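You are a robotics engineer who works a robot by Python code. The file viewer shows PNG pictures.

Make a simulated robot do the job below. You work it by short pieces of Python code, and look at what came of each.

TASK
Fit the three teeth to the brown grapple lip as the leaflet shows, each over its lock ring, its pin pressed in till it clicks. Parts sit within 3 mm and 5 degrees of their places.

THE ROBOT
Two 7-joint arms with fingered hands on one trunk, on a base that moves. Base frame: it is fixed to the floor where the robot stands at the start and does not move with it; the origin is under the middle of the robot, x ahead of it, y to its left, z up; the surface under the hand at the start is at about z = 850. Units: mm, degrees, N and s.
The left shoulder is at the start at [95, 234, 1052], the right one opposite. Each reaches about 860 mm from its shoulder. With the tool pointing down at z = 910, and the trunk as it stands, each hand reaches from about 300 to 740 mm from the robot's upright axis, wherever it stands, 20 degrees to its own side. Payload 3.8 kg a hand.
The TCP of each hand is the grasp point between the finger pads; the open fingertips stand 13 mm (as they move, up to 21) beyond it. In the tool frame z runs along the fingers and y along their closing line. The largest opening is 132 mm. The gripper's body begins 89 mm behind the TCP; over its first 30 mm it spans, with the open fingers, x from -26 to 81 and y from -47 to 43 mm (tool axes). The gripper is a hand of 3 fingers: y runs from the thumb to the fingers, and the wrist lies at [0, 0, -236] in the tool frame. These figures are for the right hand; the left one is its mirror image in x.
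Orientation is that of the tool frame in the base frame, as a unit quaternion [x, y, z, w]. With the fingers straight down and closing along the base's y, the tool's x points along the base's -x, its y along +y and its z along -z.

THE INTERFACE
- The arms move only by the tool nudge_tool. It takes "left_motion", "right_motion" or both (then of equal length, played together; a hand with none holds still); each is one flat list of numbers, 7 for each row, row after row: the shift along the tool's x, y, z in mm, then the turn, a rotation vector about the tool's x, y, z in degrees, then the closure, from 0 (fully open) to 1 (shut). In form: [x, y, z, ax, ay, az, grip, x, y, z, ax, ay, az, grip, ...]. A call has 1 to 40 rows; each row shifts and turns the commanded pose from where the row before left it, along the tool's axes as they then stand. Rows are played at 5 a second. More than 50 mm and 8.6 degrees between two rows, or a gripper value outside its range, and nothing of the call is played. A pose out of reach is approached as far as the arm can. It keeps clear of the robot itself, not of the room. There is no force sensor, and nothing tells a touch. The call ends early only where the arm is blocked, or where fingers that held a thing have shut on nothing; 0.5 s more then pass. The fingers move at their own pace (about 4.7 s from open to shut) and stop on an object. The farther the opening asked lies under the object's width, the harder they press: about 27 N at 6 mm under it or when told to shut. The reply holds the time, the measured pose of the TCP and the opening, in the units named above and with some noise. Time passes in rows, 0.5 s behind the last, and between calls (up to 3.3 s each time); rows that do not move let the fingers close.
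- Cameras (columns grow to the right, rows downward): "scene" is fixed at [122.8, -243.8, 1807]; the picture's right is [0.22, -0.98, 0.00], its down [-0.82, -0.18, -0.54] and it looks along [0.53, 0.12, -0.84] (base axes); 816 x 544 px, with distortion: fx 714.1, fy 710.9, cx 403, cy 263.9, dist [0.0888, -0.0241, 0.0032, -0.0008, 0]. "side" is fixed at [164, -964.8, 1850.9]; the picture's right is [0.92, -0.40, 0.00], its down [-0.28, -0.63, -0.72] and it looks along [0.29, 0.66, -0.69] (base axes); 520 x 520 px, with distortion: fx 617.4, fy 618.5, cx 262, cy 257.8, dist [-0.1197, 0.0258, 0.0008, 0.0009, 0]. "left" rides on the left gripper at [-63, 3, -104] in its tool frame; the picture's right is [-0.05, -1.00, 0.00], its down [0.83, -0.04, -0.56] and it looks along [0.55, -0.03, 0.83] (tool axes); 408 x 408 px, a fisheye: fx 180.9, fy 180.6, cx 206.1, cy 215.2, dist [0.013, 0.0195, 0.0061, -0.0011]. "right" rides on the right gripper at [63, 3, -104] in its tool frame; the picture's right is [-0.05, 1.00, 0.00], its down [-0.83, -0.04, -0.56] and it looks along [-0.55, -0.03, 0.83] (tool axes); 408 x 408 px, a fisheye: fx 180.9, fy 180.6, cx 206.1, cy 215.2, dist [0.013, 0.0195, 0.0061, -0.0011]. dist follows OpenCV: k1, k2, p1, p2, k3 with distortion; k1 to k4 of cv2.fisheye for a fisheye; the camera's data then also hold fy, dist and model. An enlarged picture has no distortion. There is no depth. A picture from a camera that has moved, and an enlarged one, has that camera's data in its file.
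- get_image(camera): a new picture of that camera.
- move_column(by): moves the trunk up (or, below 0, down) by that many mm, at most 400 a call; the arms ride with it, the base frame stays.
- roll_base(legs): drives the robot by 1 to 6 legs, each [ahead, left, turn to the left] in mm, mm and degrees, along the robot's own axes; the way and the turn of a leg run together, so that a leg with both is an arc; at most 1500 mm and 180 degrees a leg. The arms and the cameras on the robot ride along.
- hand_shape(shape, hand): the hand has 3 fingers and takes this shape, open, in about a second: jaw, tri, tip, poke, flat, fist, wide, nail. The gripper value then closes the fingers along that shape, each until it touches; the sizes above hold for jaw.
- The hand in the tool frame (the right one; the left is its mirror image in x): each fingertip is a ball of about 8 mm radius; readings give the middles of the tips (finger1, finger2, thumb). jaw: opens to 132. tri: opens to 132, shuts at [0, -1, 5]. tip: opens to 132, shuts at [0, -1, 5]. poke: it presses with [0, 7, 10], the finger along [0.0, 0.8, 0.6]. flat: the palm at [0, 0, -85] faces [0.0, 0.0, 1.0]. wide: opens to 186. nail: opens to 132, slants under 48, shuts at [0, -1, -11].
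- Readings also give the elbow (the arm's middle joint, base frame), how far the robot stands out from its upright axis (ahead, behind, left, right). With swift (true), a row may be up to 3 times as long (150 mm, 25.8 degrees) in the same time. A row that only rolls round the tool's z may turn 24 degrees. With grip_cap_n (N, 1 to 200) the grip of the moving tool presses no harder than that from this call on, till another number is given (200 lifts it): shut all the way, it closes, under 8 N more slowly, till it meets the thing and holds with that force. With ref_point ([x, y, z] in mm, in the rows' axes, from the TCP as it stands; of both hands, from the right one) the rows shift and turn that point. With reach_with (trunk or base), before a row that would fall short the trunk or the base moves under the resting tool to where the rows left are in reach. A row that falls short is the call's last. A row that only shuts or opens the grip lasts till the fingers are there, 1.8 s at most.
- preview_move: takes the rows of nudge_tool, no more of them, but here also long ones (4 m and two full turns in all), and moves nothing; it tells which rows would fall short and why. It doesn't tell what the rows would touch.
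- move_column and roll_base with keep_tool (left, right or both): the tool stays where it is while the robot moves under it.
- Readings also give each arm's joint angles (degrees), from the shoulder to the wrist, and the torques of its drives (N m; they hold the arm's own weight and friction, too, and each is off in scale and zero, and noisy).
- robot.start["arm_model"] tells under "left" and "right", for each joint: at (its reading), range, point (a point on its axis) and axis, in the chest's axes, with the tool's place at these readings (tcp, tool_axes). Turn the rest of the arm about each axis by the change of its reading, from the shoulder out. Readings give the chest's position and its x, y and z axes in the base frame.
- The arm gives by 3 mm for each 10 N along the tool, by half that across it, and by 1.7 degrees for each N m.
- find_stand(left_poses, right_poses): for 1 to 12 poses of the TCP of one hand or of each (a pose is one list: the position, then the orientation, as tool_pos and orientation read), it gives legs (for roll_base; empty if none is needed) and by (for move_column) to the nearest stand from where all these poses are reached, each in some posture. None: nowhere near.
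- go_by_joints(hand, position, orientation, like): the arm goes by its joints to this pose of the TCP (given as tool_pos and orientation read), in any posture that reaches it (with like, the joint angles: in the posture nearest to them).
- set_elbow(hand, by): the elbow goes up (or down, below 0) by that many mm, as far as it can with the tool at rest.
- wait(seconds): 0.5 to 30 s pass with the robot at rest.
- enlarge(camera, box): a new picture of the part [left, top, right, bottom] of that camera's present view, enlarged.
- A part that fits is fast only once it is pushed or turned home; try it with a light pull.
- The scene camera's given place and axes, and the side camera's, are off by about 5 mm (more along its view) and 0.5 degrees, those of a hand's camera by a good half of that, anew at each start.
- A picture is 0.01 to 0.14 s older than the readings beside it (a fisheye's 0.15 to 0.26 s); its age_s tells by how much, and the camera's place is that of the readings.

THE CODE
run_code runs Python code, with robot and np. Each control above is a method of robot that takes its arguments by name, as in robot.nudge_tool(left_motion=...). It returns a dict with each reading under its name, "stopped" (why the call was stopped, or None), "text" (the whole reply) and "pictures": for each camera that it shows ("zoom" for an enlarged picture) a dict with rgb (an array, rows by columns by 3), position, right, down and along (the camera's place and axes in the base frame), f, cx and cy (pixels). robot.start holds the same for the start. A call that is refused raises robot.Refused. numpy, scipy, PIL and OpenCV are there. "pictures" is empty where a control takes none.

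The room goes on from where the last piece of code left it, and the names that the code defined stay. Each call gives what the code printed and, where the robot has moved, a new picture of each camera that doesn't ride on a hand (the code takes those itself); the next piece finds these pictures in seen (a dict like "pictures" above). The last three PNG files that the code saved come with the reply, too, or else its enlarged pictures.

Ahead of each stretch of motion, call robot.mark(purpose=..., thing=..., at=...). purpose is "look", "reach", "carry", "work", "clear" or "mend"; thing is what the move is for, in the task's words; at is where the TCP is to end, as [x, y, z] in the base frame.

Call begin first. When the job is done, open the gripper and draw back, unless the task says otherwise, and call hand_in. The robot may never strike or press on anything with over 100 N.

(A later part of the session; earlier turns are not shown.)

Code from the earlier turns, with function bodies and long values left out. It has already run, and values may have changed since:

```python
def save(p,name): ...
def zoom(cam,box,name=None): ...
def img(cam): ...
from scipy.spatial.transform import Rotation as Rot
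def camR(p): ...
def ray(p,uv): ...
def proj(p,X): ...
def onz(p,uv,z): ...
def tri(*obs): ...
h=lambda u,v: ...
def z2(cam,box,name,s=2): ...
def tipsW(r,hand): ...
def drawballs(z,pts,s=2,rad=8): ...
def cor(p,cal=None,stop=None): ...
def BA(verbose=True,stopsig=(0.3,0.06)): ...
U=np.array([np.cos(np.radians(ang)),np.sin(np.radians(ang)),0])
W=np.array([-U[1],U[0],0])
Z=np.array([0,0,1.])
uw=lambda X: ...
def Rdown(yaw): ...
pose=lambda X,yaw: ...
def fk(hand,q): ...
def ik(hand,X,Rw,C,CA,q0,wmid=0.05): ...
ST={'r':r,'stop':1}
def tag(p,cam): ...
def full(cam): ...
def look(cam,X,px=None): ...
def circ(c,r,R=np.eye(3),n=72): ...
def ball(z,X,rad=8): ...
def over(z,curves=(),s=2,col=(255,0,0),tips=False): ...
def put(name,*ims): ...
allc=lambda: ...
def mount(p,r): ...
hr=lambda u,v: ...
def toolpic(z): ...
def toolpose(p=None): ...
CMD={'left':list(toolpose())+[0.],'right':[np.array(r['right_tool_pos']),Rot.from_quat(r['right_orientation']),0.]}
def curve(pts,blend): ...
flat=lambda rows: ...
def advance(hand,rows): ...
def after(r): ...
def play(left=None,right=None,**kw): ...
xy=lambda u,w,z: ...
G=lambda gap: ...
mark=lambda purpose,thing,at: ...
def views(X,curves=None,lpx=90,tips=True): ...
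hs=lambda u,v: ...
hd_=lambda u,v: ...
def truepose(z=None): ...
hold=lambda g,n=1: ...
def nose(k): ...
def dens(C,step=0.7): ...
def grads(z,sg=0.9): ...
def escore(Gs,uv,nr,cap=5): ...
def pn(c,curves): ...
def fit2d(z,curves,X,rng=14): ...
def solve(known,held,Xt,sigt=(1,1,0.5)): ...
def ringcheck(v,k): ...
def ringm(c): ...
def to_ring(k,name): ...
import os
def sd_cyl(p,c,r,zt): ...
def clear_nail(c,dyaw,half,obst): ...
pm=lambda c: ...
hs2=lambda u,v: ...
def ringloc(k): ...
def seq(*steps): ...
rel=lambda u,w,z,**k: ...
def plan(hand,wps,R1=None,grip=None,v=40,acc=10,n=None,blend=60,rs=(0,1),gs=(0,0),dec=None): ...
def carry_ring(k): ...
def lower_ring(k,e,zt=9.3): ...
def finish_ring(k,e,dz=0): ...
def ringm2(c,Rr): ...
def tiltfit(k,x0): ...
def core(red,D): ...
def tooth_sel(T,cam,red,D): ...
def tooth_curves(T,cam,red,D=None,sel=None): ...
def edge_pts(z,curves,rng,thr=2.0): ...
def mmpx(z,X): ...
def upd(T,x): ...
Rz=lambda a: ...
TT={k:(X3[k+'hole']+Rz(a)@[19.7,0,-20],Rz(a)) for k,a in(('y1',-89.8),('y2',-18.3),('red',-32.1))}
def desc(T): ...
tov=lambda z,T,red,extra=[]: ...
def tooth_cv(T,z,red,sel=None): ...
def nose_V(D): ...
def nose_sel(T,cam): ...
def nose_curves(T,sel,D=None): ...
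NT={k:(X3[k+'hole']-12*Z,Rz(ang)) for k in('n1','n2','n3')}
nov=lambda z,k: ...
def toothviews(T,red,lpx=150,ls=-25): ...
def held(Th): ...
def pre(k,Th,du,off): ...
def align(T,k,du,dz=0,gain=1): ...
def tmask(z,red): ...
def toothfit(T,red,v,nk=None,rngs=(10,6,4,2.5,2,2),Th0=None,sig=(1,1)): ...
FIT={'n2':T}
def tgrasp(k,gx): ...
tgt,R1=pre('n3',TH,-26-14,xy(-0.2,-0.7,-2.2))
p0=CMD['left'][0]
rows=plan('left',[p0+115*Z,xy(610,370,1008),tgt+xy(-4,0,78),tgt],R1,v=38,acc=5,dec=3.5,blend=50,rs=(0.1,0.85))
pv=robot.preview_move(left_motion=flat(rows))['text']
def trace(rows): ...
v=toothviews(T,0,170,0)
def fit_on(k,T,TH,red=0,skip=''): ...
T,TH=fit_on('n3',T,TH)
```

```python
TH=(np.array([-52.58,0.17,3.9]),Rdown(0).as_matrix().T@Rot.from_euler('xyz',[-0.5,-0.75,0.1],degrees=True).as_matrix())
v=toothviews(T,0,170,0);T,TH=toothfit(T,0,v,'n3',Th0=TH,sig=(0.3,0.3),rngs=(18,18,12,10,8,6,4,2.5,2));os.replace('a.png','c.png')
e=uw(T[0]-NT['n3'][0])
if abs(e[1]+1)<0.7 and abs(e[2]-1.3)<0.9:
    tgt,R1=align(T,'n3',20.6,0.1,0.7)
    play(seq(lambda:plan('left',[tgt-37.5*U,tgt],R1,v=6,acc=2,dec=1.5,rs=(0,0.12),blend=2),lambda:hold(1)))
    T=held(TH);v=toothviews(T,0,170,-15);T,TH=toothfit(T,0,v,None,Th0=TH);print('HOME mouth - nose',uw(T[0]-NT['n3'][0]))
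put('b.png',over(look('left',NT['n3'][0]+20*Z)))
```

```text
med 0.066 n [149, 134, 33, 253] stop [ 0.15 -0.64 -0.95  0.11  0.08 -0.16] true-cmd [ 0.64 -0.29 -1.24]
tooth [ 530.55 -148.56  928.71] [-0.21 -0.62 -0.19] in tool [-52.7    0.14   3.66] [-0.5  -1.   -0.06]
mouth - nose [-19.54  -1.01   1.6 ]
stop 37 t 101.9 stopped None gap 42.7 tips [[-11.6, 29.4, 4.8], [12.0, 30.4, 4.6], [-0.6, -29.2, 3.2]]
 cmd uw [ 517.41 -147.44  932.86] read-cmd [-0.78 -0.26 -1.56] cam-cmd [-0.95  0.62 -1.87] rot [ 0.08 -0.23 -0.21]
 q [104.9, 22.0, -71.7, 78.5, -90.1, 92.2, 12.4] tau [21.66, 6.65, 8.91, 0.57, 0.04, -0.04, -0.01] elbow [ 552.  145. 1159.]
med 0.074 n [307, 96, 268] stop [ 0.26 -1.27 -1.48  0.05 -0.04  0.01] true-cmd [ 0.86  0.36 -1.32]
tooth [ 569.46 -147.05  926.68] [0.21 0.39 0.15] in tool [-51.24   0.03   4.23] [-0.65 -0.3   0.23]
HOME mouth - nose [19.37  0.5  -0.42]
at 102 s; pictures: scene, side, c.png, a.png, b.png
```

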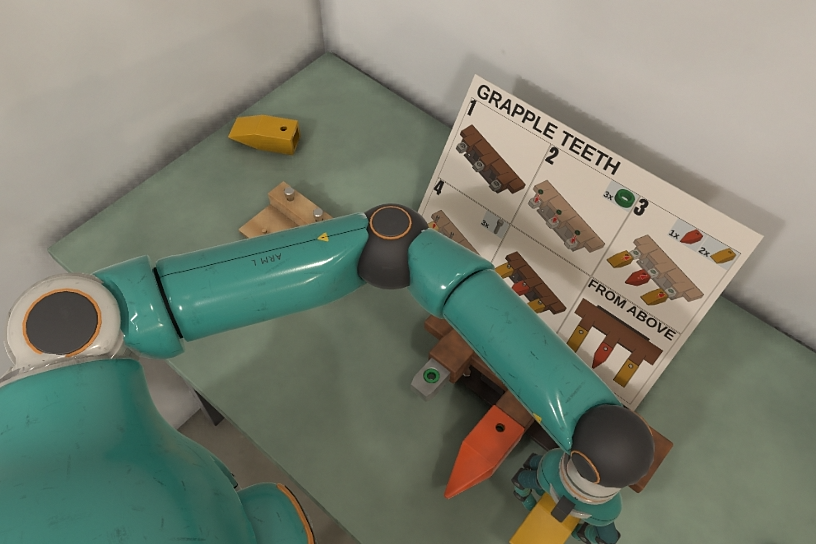

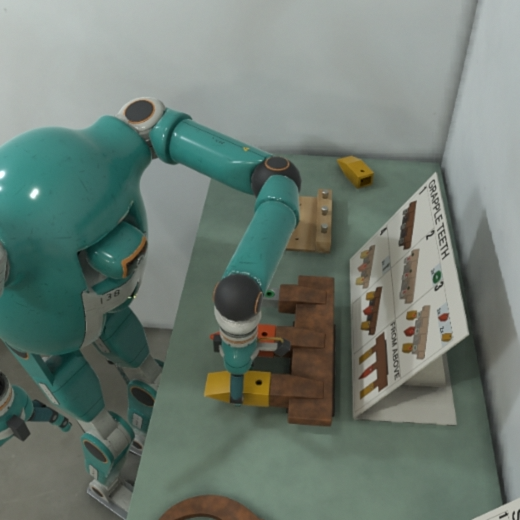

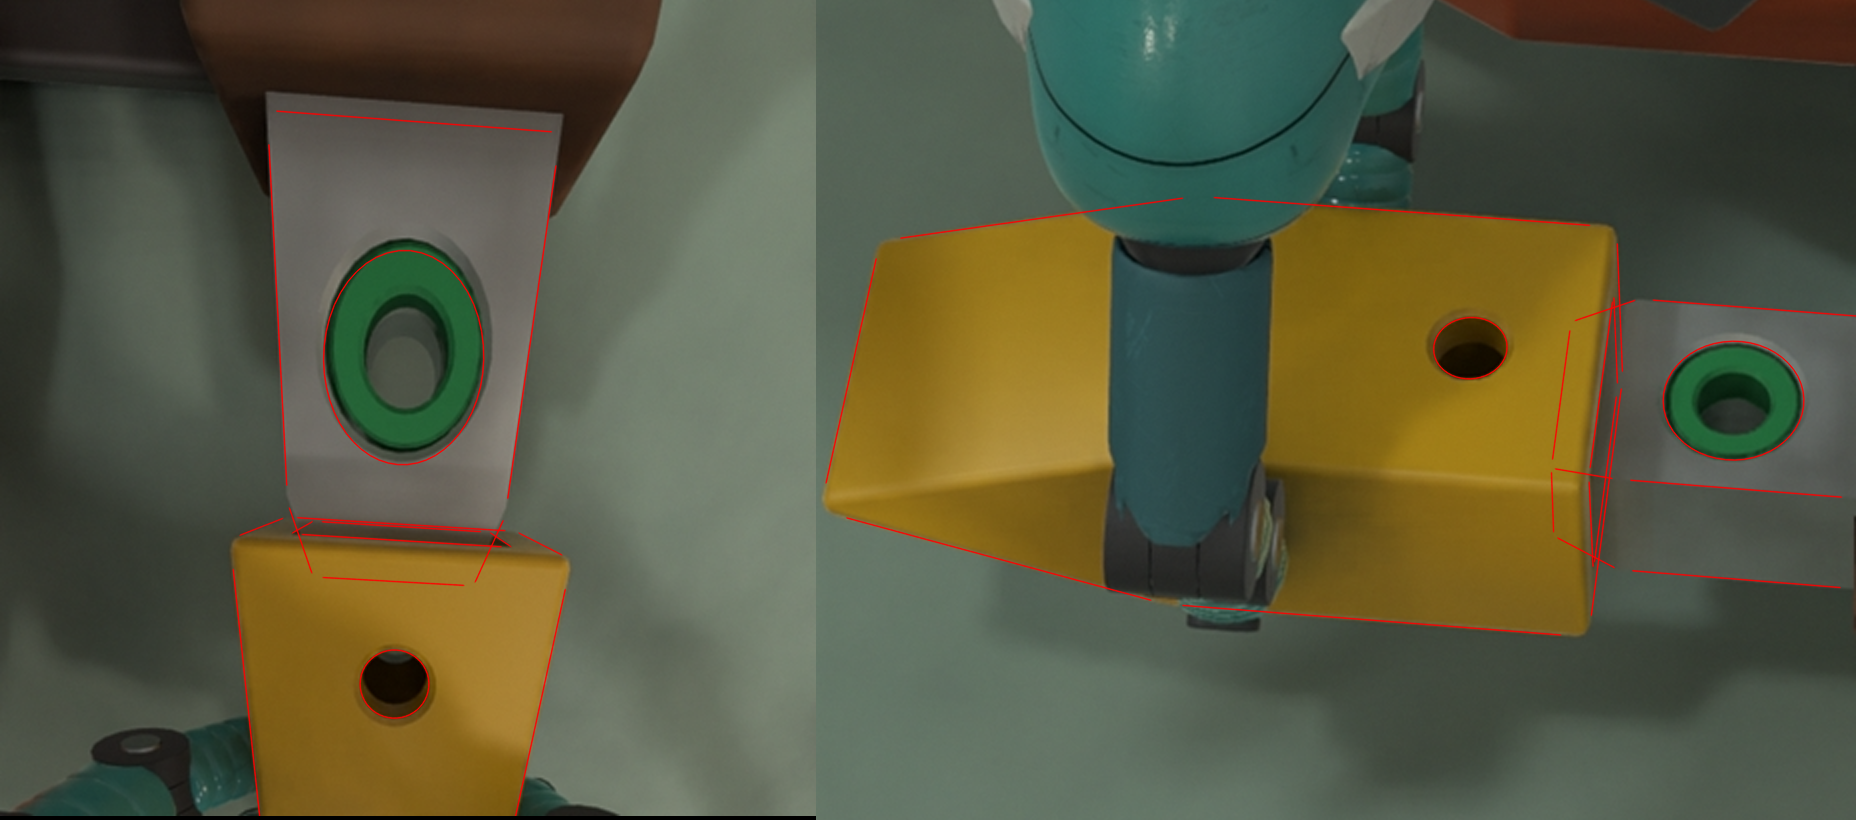

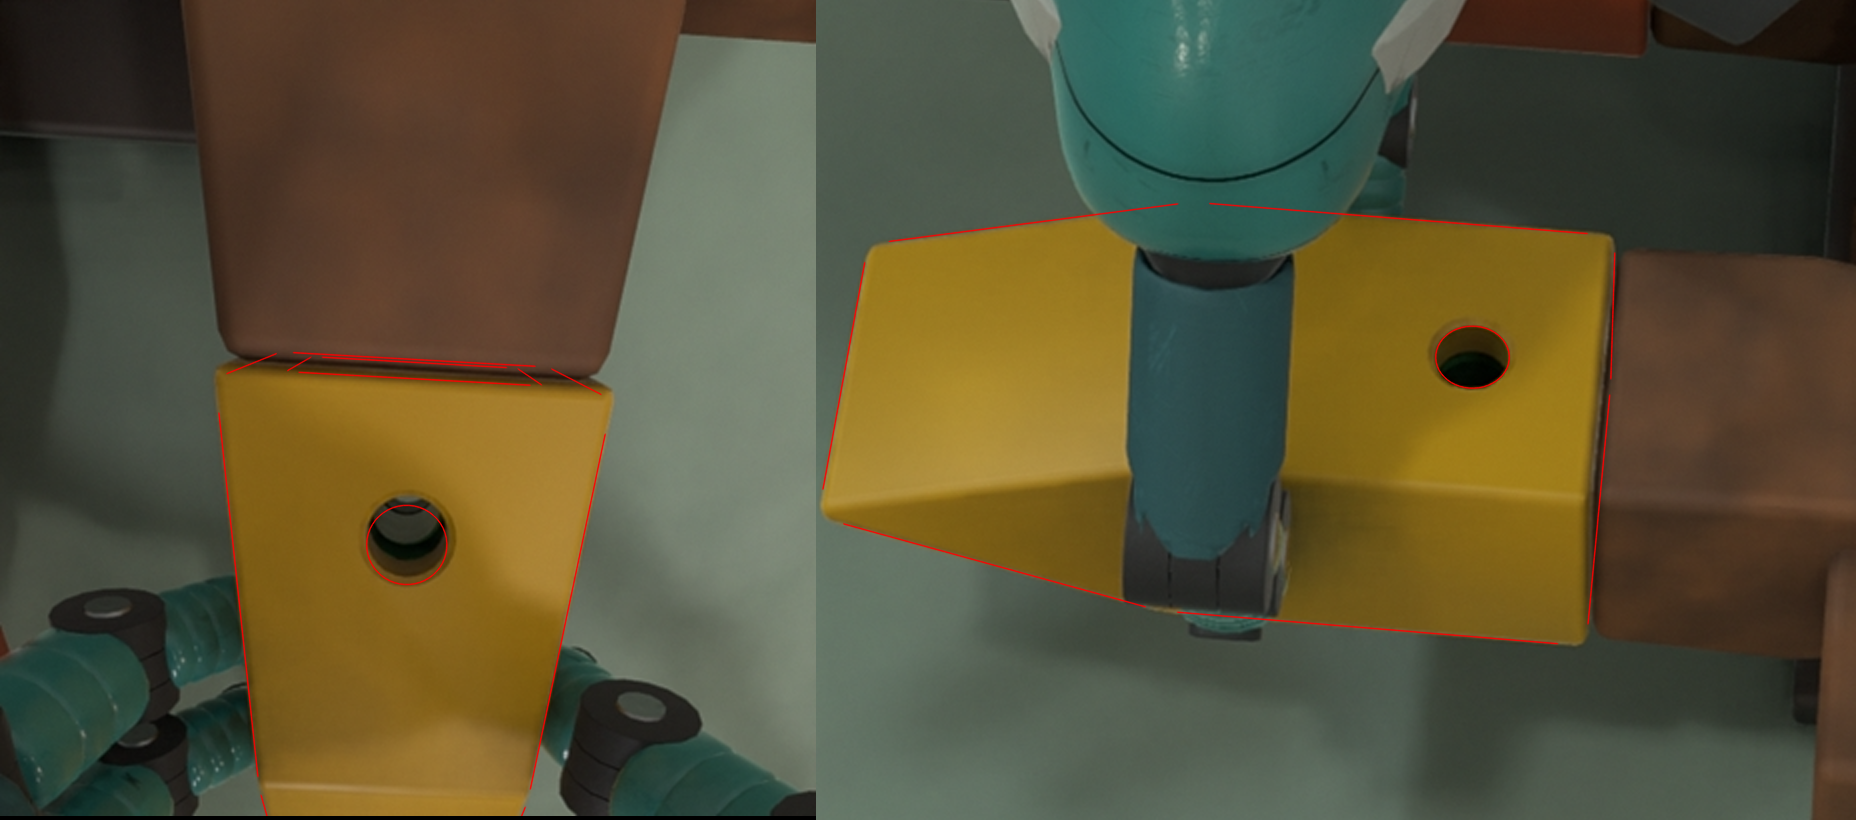

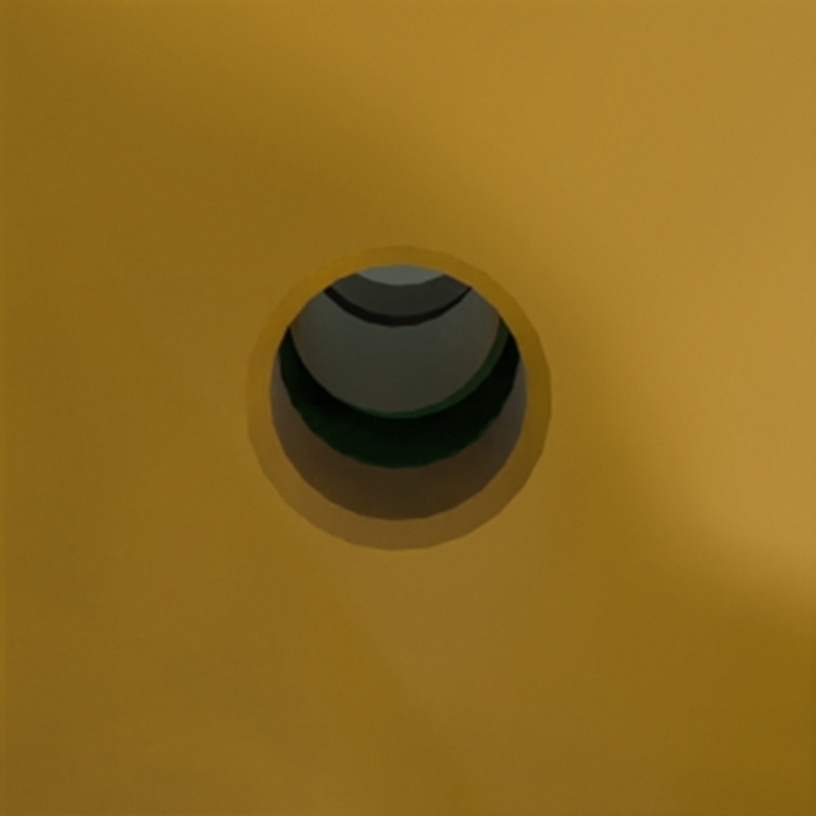

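```python
play(seq(rel(0.9,-0.2,0,v=1,acc=1)))
mark("clear","first yellow tooth",CMD['left'][0]+60*Z)
r=play(hold(G(68)))
v=toothviews(T,0,170,-15);T,_=toothfit(T,0,v,None);print('mouth - nose',uw(T[0]-NT['n3'][0]));os.remove('b.png');FIT['n3']=T
gp,gR=tgrasp('y1',54);gp=gp+1.2*Z
p0=CMD['left'][0];tgt=gp+55*Z
rows=plan('left',[p0+85*Z,xy(630,340,1015),tgt+xy(-10,-20,55),tgt],gR,G(70),v=44,acc=7,dec=4.5,blend=50,rs=(0.12,0.88))
pv=robot.preview_move(left_motion=flat(rows));print(len(rows),pv['text'],[k for k in pv],uw(gp))
rr=ST['r'];C=np.array(rr['chest position']);CA=np.array(rr['chest axes']).T
S=C+CA@fk('left',rr['left_joint angles'])[2][1];Wr=gp+236*Z;d=np.linalg.norm(Wr-S);print('shoulder',uw(S),'dist',d)
for q0 in([60,120,-73,117,-75,57,-140],[67,92,-56,73,-81,84,-140]):
    q,e,el=ik('left',gp,gR.as_matrix(),C,CA,np.array(q0,float));print(q,e,uw(el))
```

```text
stop 38 t 102.7 stopped None gap 42.7 tips [[-11.6, 29.4, 4.8], [12.0, 30.4, 4.6], [-0.6, -29.2, 3.2]]
 cmd uw [ 518.31 -147.64  932.86] read-cmd [-1.31 -0.32 -1.36] cam-cmd [-1.42  0.56 -1.63] rot [ 0.1  -0.19 -0.21]
 q [105.0, 21.9, -71.7, 78.3, -90.0, 92.2, 12.2] tau [21.64, 6.24, 8.72, -0.21, -0.25, -0.1, -0.08] elbow [ 552.  145. 1159.]
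stop 39 t 103.9 stopped None gap 66.8 tips [[-12.2, 40.7, 4.8], [11.7, 41.0, 4.7], [-0.7, -44.0, 3.9]]
 cmd uw [ 518.31 -147.64  932.86] read-cmd [-2.06 -1.65 -2.16] cam-cmd [-2.06 -0.86 -2.08] rot [ 0.01 -0.15 -0.18]
 q [104.9, 21.9, -71.7, 78.0, -90.0, 92.1, 12.1] tau [16.69, 4.49, 5.32, 0.53, -0.03, -0.09, -0.01] elbow [ 554.  144. 1160.]
med 0.069 n [204, 91, 326] stop [-0.76 -0.89 -2.06  0.11 -0.    0.03] true-cmd [-0.39 -0.03 -0.76]
tooth [ 569.32 -147.89  927.22] [-0.4  -1.55  0.02] in tool [-51.46  -0.24   4.11] [-1.23 -2.39  0.11]
mouth - nose [19.23 -0.35  0.11]
28 every row is in reach
left fingertips at the last pose, as now bent (base frame): [[981.0, 156.0, 925.0], [981.0, 180.0, 925.0], [897.0, 168.0, 926.0]] ['stopped', 'text', 'every row is in reach', 'left fingertips at the last pose, as now bent (base frame)', 'pictures'] [737.75 605.49 878.22]
shoulder [ 272.1   303.88 1162.85] dist 556.9238907447328
[  25.11   98.1   -27.26   63.17  -74.22   76.46 -150.2 ] 0.011520731413946883 [ 446.43  579.62 1176.41]
[  22.68   96.86  -22.57   63.    -76.49   77.88 -149.84] 0.021414240155185994 [ 445.07  581.18 1170.31]
at 104 s; pictures: scene, side, a.png
```

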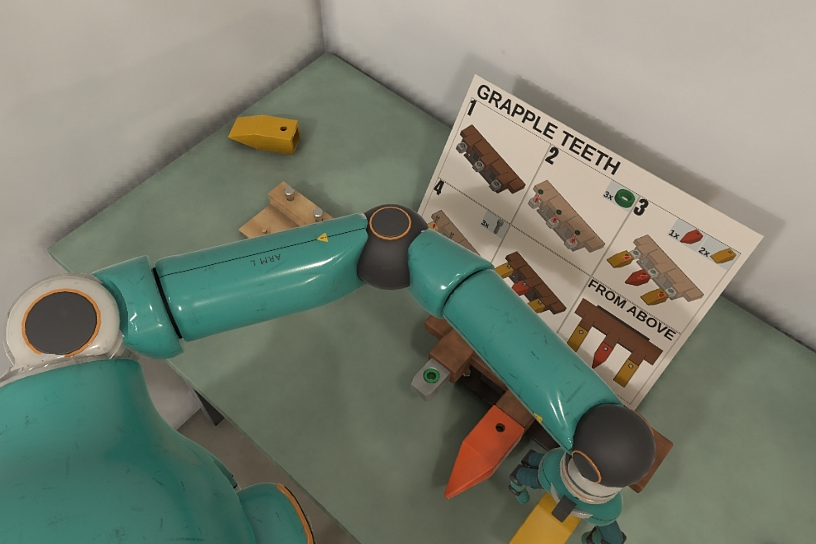

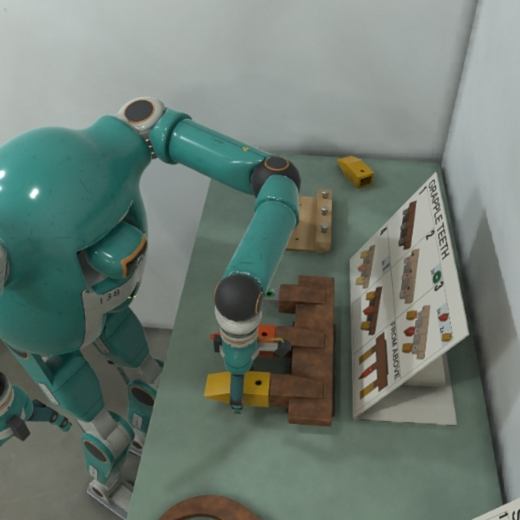

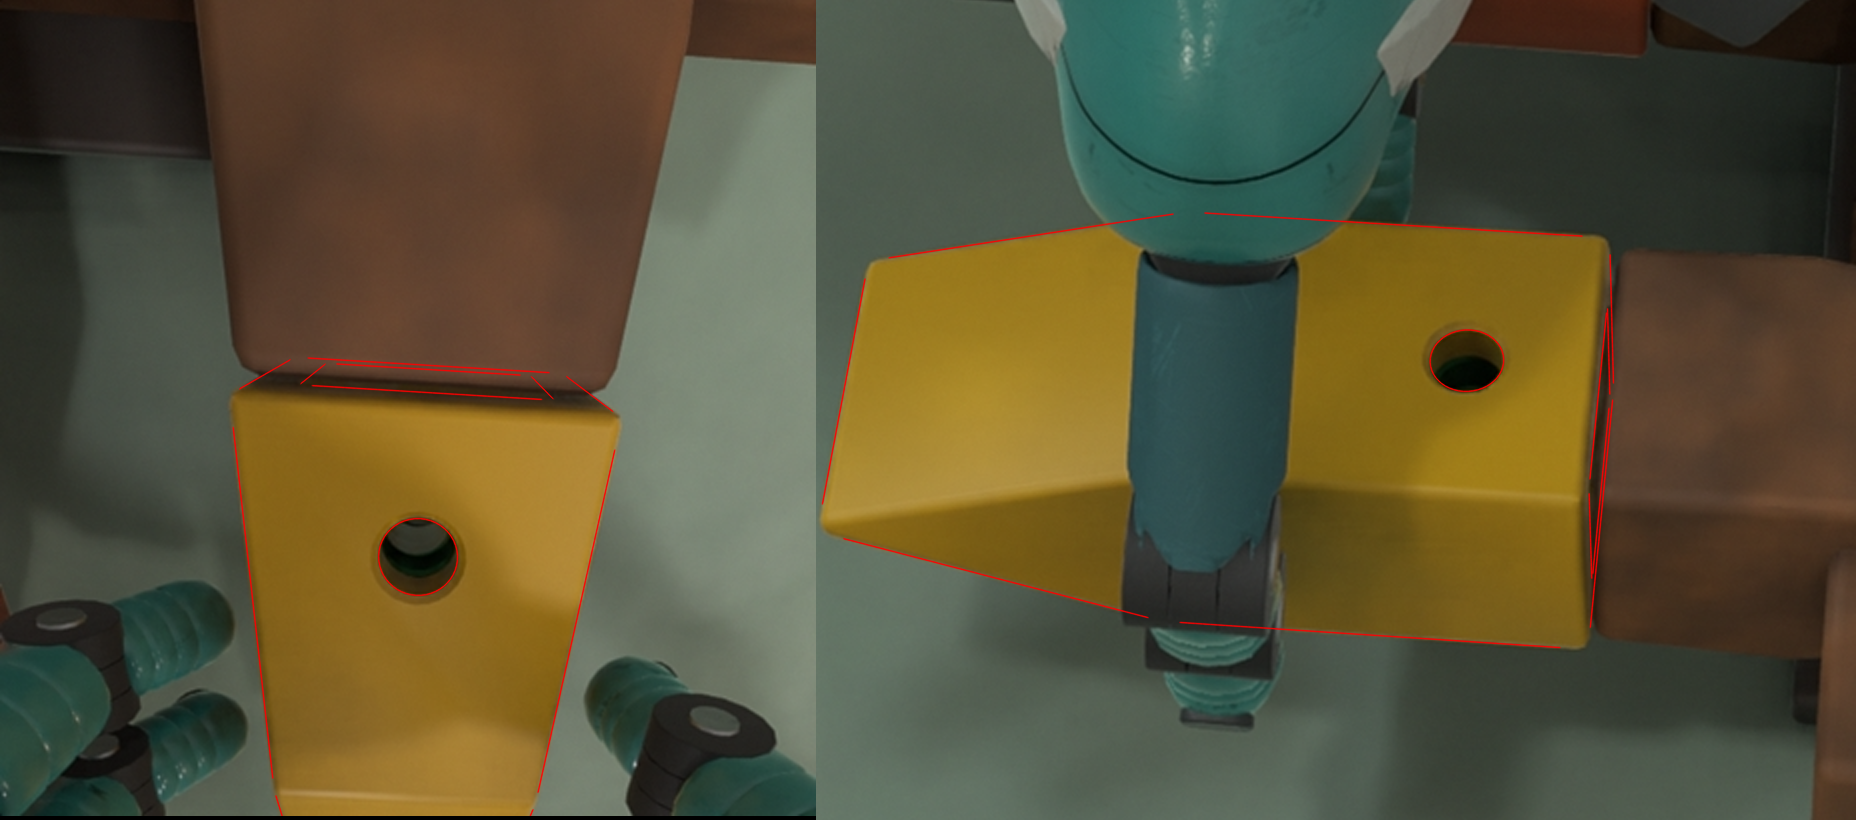

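```python
mark("reach","second yellow tooth",gp)
play(rows)
v=toothviews(TT['y1'],0);T,TH=toothfit(TT['y1'],0,v);os.remove('b.png')
```

```text
stop 40 t 110.0 stopped None gap 69.2 tips [[-12.0, 43.5, 4.7], [12.1, 43.2, 4.9], [-0.5, -43.6, 3.7]]
 cmd uw [737.75 605.49 933.22] read-cmd [ 0.01 -1.53 -1.92] cam-cmd [ 0.66  0.03 -1.87] rot [-0.13 -0.04 -0.09]
 q [58.5, 106.4, -65.4, 65.1, -64.8, 76.2, -152.5] tau [5.58, 14.03, 4.02, -2.19, 0.05, -0.21, -0.08] elbow [ 448.  569. 1225.]
med 0.086 n [312, 401, 378] stop [ 0.33 -1.15  0.43  0.1  -0.03  0.03] true-cmd [ 0.62 -0.65 -2.77]
tooth [764.39 557.49 871.01] [ -0.1    0.01 -60.69] in tool [-53.99  -0.38  59.48] [-0.05  0.05  0.06]
at 110 s; pictures: scene, side, a.png
```

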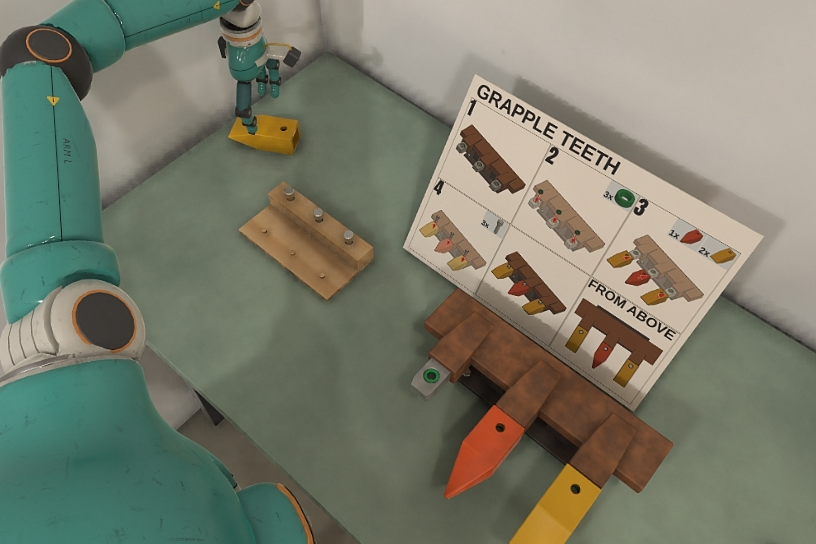

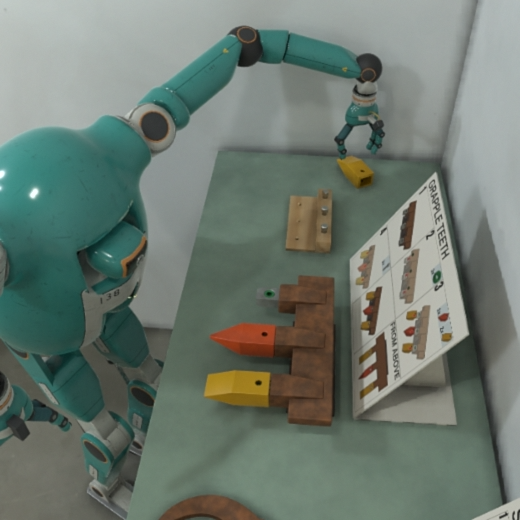

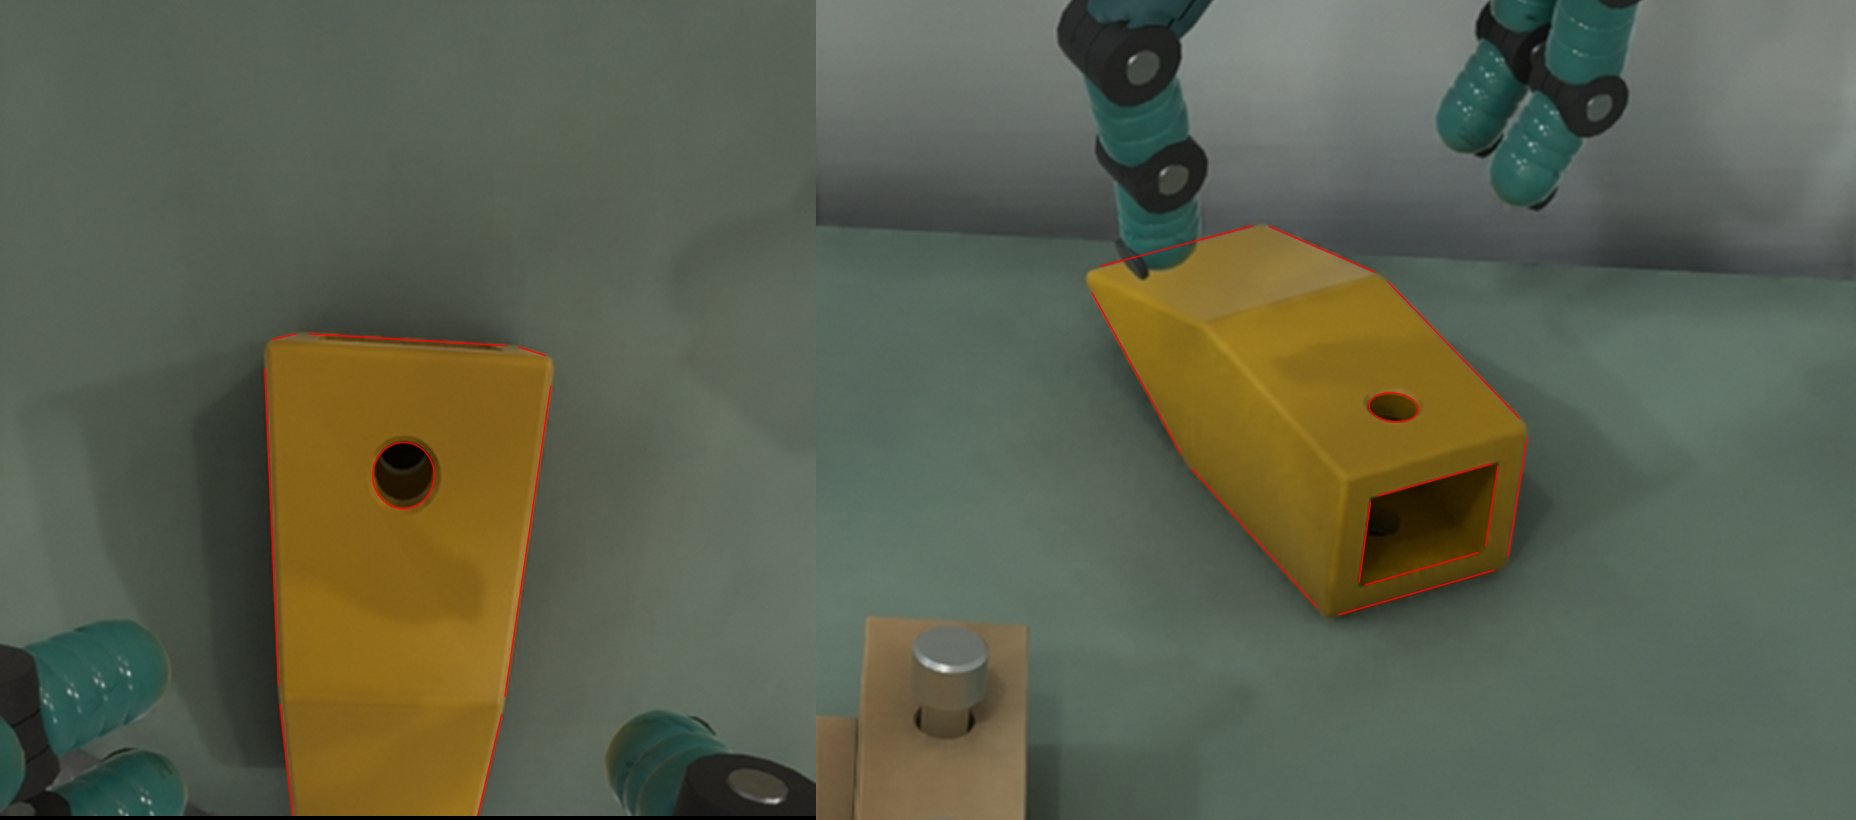

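```python
r=play(seq(rel(-0.4,-0.2,-55.3,v=13,acc=4,dec=2.5,grip=G(60)),lambda:hold(1)))
v=toothviews(TT['y1'],0);T,TH=toothfit(TT['y1'],0,v);os.remove('b.png')
tgt,R1=pre('n1',TH,-26-14,xy(0,-0.4,-1.8));p0=CMD['left'][0]
rows=plan('left',[p0+105*Z,xy(630,370,995),tgt+xy(-8,5,62),tgt],R1,v=36,acc=5,dec=3.5,blend=45,rs=(0.1,0.75))
pv=robot.preview_move(left_motion=flat(rows))['text'];print(len(rows),pv[:200]);trace(rows)
```

```text
stop 41 t 113.2 stopped None gap 43.8 tips [[-12.0, 29.4, 4.8], [11.5, 30.0, 4.7], [-0.4, -28.6, 4.2]]
 cmd uw [737.35 605.29 877.92] read-cmd [-0.4  -2.35 -3.32] cam-cmd [-0.59 -1.41 -3.12] rot [-0.1  -0.02 -0.04]
 q [53.9, 102.8, -67.4, 64.8, -63.3, 68.9, -152.8] tau [6.29, 16.51, 4.43, -2.4, -0.05, -0.39, -0.02] elbow [ 455.  566. 1206.]
med 0.053 n [317, 394, 331] stop [-1.37 -0.88  0.31  0.07  0.03  0.01] true-cmd [ 0.86 -1.01 -3.79]
tooth [764.39 557.48 870.99] [ -0.05   0.05 -60.69] in tool [-53.62  -0.01   3.16] [-0.04  0.07  0.07]
29 every row is in reach
left fingertips at the last pose, as now bent (base frame): [[459.0, -139.0, 924.0], [438.0, -127.0, 924.0], [419.0, -184.0, 925.0]]
[737. 605. 881.] [737. 605. 890.] [737. 605. 903.] [737. 605. 922.] [737. 605. 945.] [733. 596. 971.] [721. 569. 985.] [706. 537. 986.] [691. 504. 988.] [676. 472. 990.] [661. 439. 991.] [647. 406. 993.] [631. 374. 994.] [613. 343. 995.] [594. 313. 995.] [576. 282. 995.] [557. 252. 994.] [538. 221. 994.] [519. 191. 994.] [501. 162. 994.] [485. 137. 994.] [471. 114. 994.] [460.  94. 990.] [453.  81. 977.] [453.  75. 962.] [454.  74. 949.] [455.  73. 940.] [456.  73. 934.] [456.  73. 932.]
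at 113 s; pictures: scene, side, a.png
```

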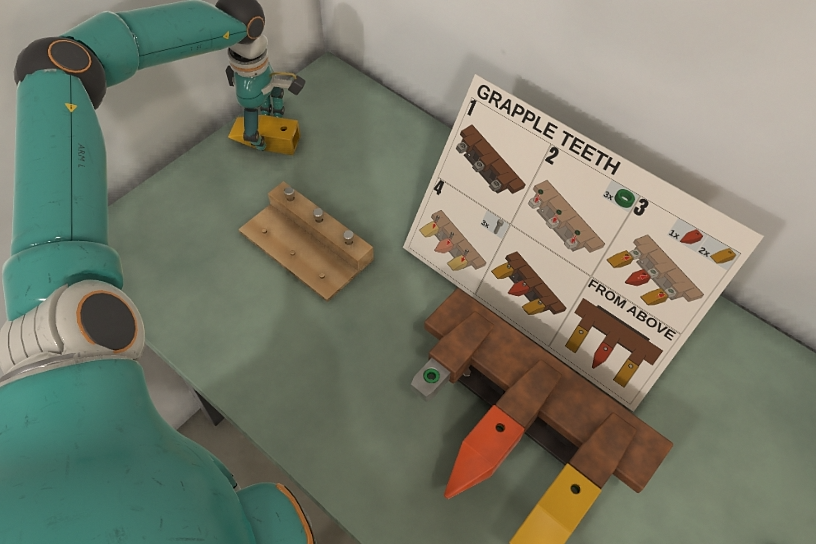

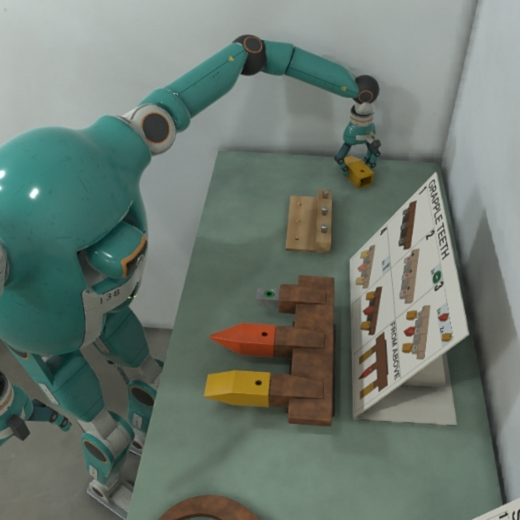

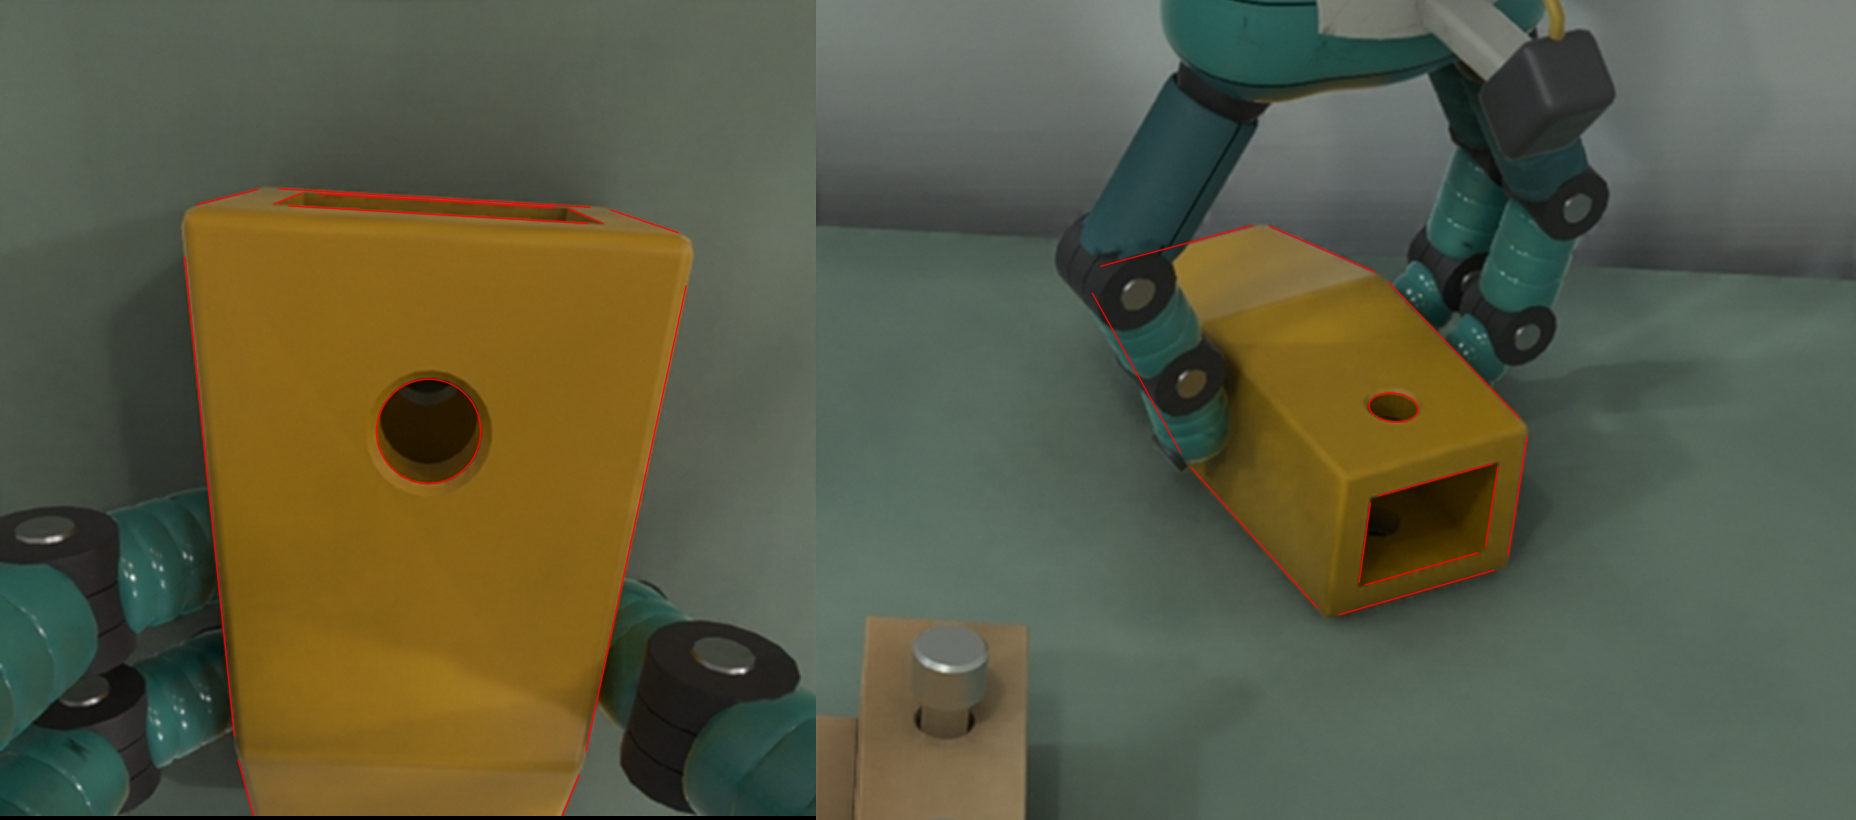

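```python
mark("carry","second yellow tooth",tgt+60*U)
r=play(np.vstack([rows,hold(1)]))
T=held(TH);v=toothviews(T,0,170,0);T,TH=toothfit(T,0,v,'n1',Th0=TH,sig=(2,2),rngs=(14,10,6,4,2.5,2,2))
```

```text
stop 42 t 119.6 stopped None gap 43.4 tips [[-12.0, 29.4, 4.8], [11.5, 30.0, 4.7], [-0.4, -28.6, 4.2]]
 cmd uw [456.45  72.54 931.61] read-cmd [-0.96  0.74 -3.21] cam-cmd [ 0.15  0.84 -1.69] rot [-0.01 -0.   -0.14]
 q [87.9, 53.2, -60.9, 134.0, -90.3, 96.7, 33.0] tau [14.95, 4.47, 7.12, 0.16, -0.05, -0.11, -0.06] elbow [ 593.  337. 1132.]
med 0.065 n [266, 179, 165, 380] stop [-0.22 -0.58 -0.25  0.11 -0.1   0.13] true-cmd [ 0.58  0.9  -1.69]
tooth [510.73  73.45 926.4 ] [-0.53  0.11  0.1 ] in tool [-53.7    0.05   3.49] [-0.55  0.07  0.15]
mouth - nose [-39.35   1.38  -0.32]
at 120 s; pictures: scene, side, a.png, b.png
```

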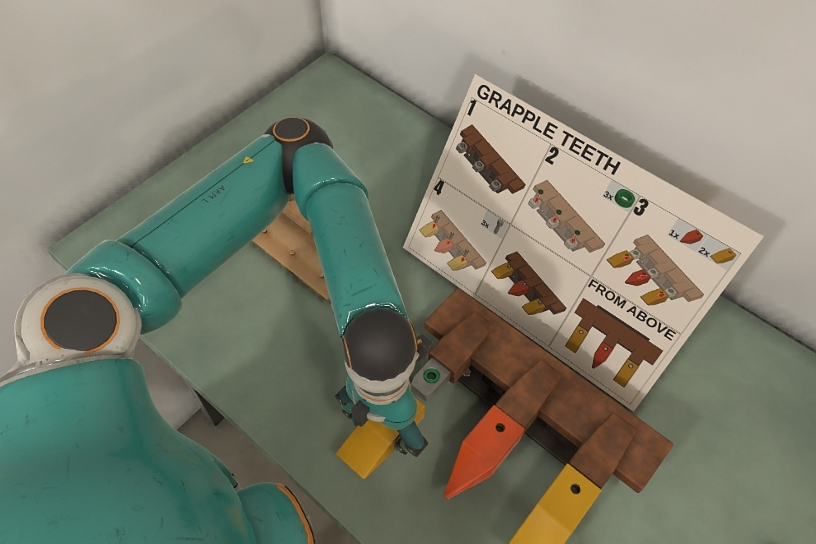

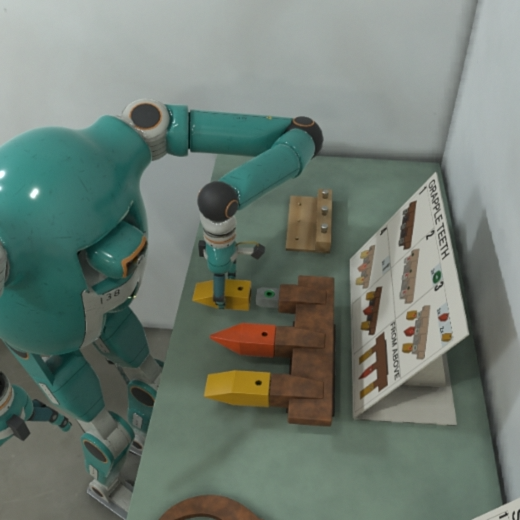

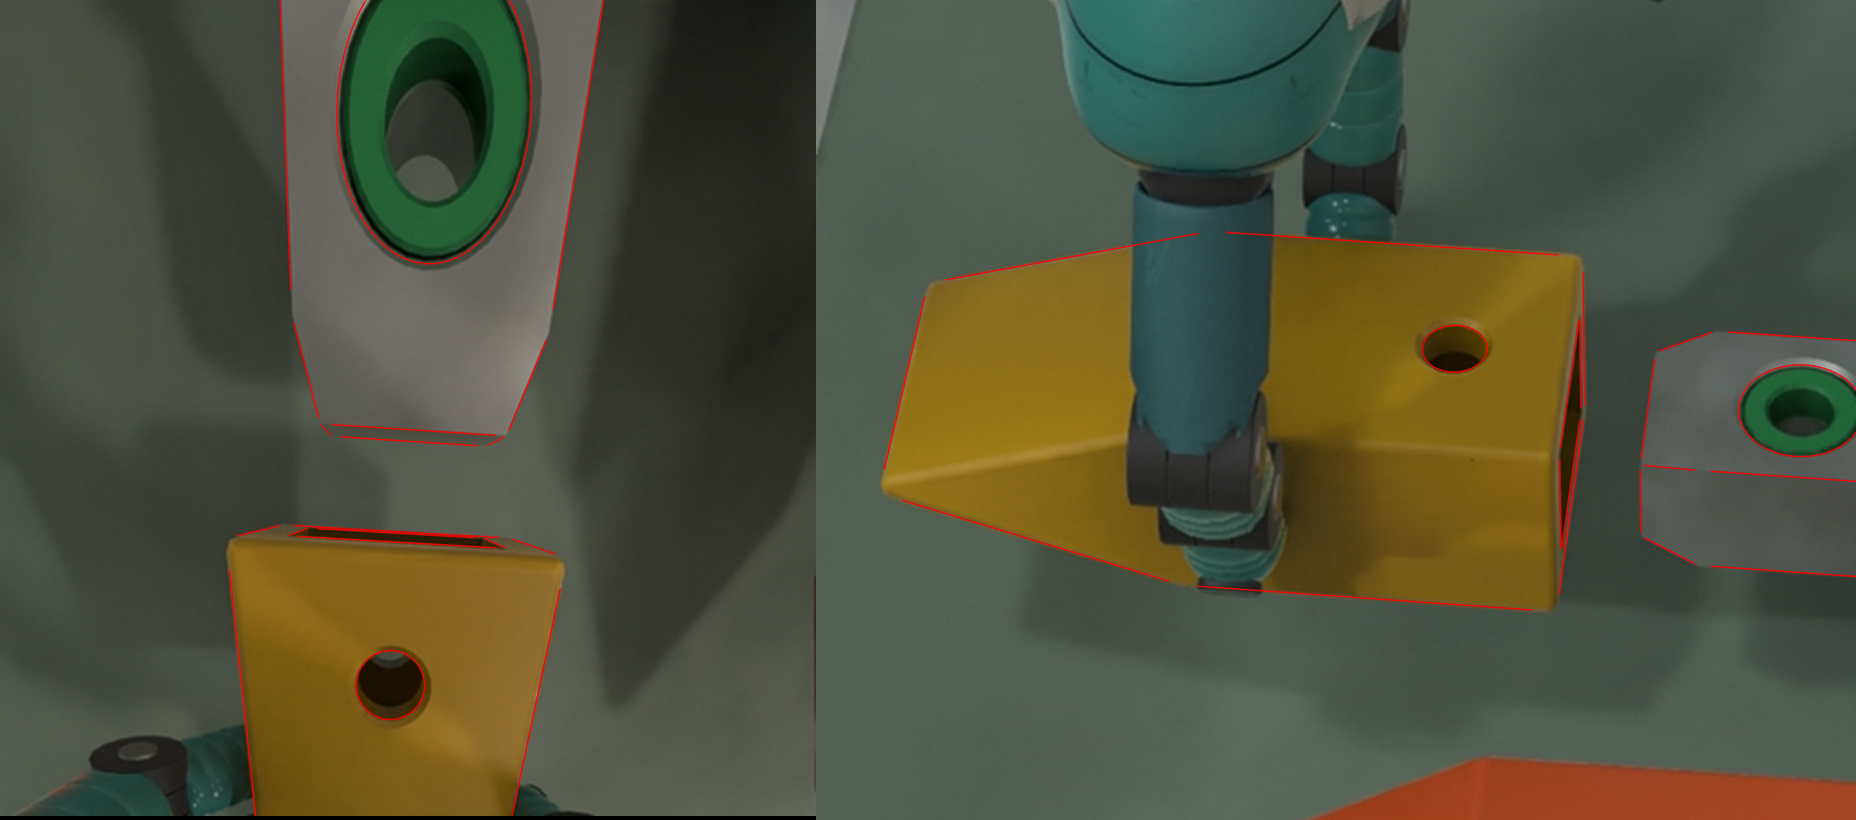

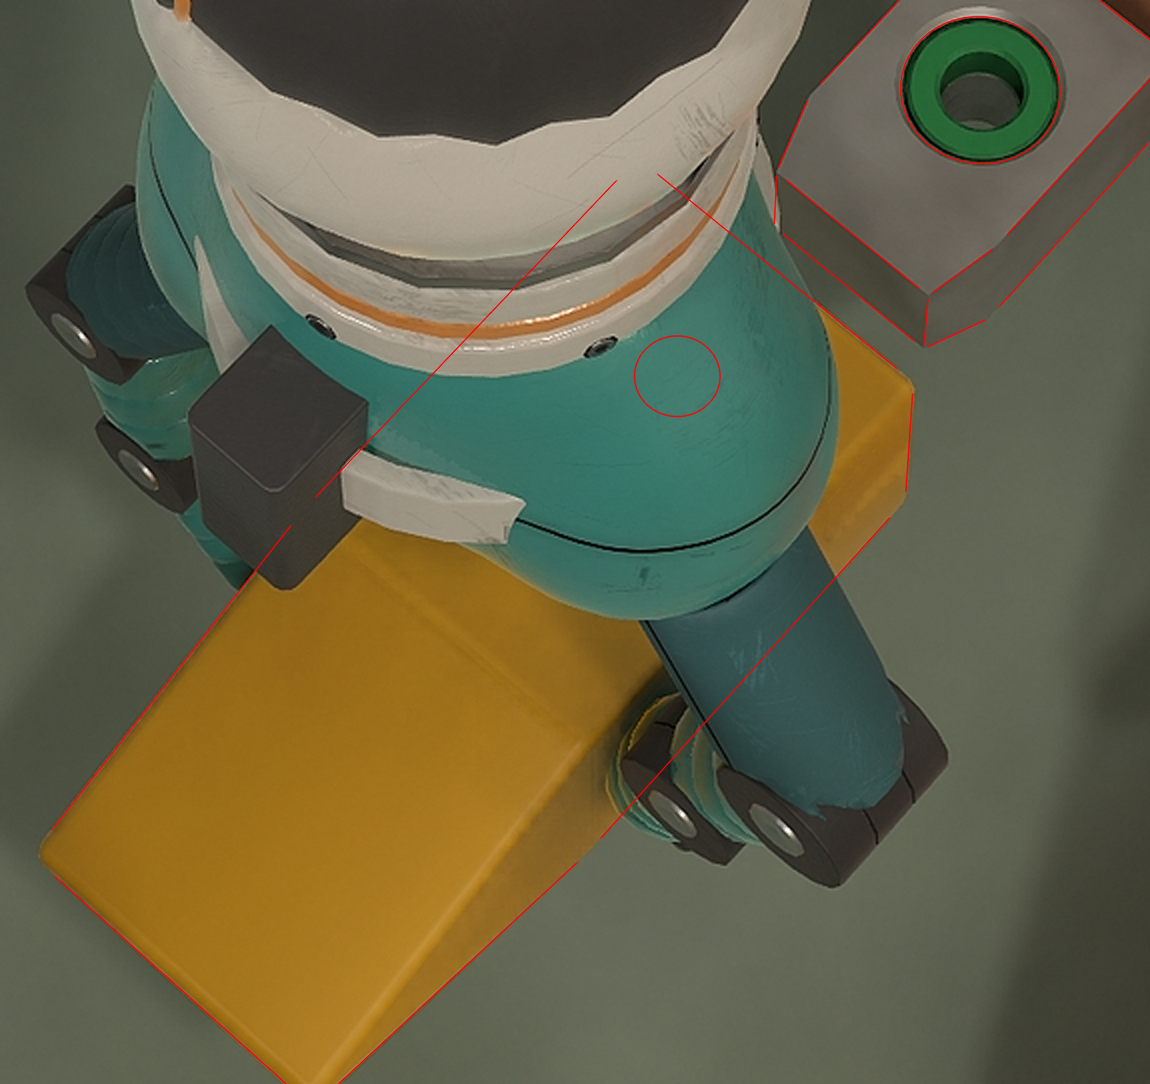

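```python
mark("work","second yellow tooth",CMD['left'][0]+60*U)
T,TH=fit_on('n1',(T[0]-0.9*W,T[1]),TH)
```

```text
stop 43 t 121.0 stopped None gap 43.4 tips [[-12.0, 29.4, 4.8], [11.5, 30.0, 4.7], [-0.4, -28.6, 4.2]]
 cmd uw [475.8   72.11 932.05] read-cmd [-1.06 -0.71 -2.95] cam-cmd [-1.33  0.08 -2.42] rot [-0.17 -0.16 -0.05]
 q [87.7, 54.2, -60.8, 131.3, -90.7, 96.9, 29.1] tau [15.58, 5.51, 7.49, 0.43, -0.08, -0.04, 0.01] elbow [ 595.  343. 1135.]
med 0.069 n [148, 150, 143, 270] stop [ 0.4  -0.89 -0.62  0.12  0.01 -0.01] true-cmd [-0.44 -0.27 -2.27]
tooth [529.08  71.75 926.59] [-0.03 -0.49 -0.18] in tool [-53.72   0.1    3.38] [-0.31 -0.29  0.04]
mouth - nose [-20.99  -0.31  -0.13]
stop 44 t 123.5 stopped None gap 43.4 tips [[-12.0, 29.4, 4.8], [11.5, 30.0, 4.7], [-0.4, -28.6, 4.2]]
 cmd uw [517.41  72.31 932.61] read-cmd [-1.34 -1.13 -2.11] cam-cmd [-1.3   0.06 -2.23] rot [-0.01 -0.09 -0.11]
 q [86.7, 57.0, -59.9, 124.7, -90.5, 96.4, 19.8] tau [17.14, 6.14, 8.02, -0.32, -0.56, 0.19, -0.04] elbow [ 589.  356. 1136.]
med 0.08 n [308, 162, 308] stop [-0.06 -0.98 -0.9  -0.01 -0.03  0.03] true-cmd [ 0.04  0.13 -2.04]
tooth [569.99  72.56 926.62] [-0.17  0.48  0.23] in tool [-52.55   0.18   3.88] [-0.63  0.41  0.32]
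HOME mouth - nose [19.92  0.5  -0.1 ]
at 124 s; pictures: scene, side, c.png, a.png, b.png
```

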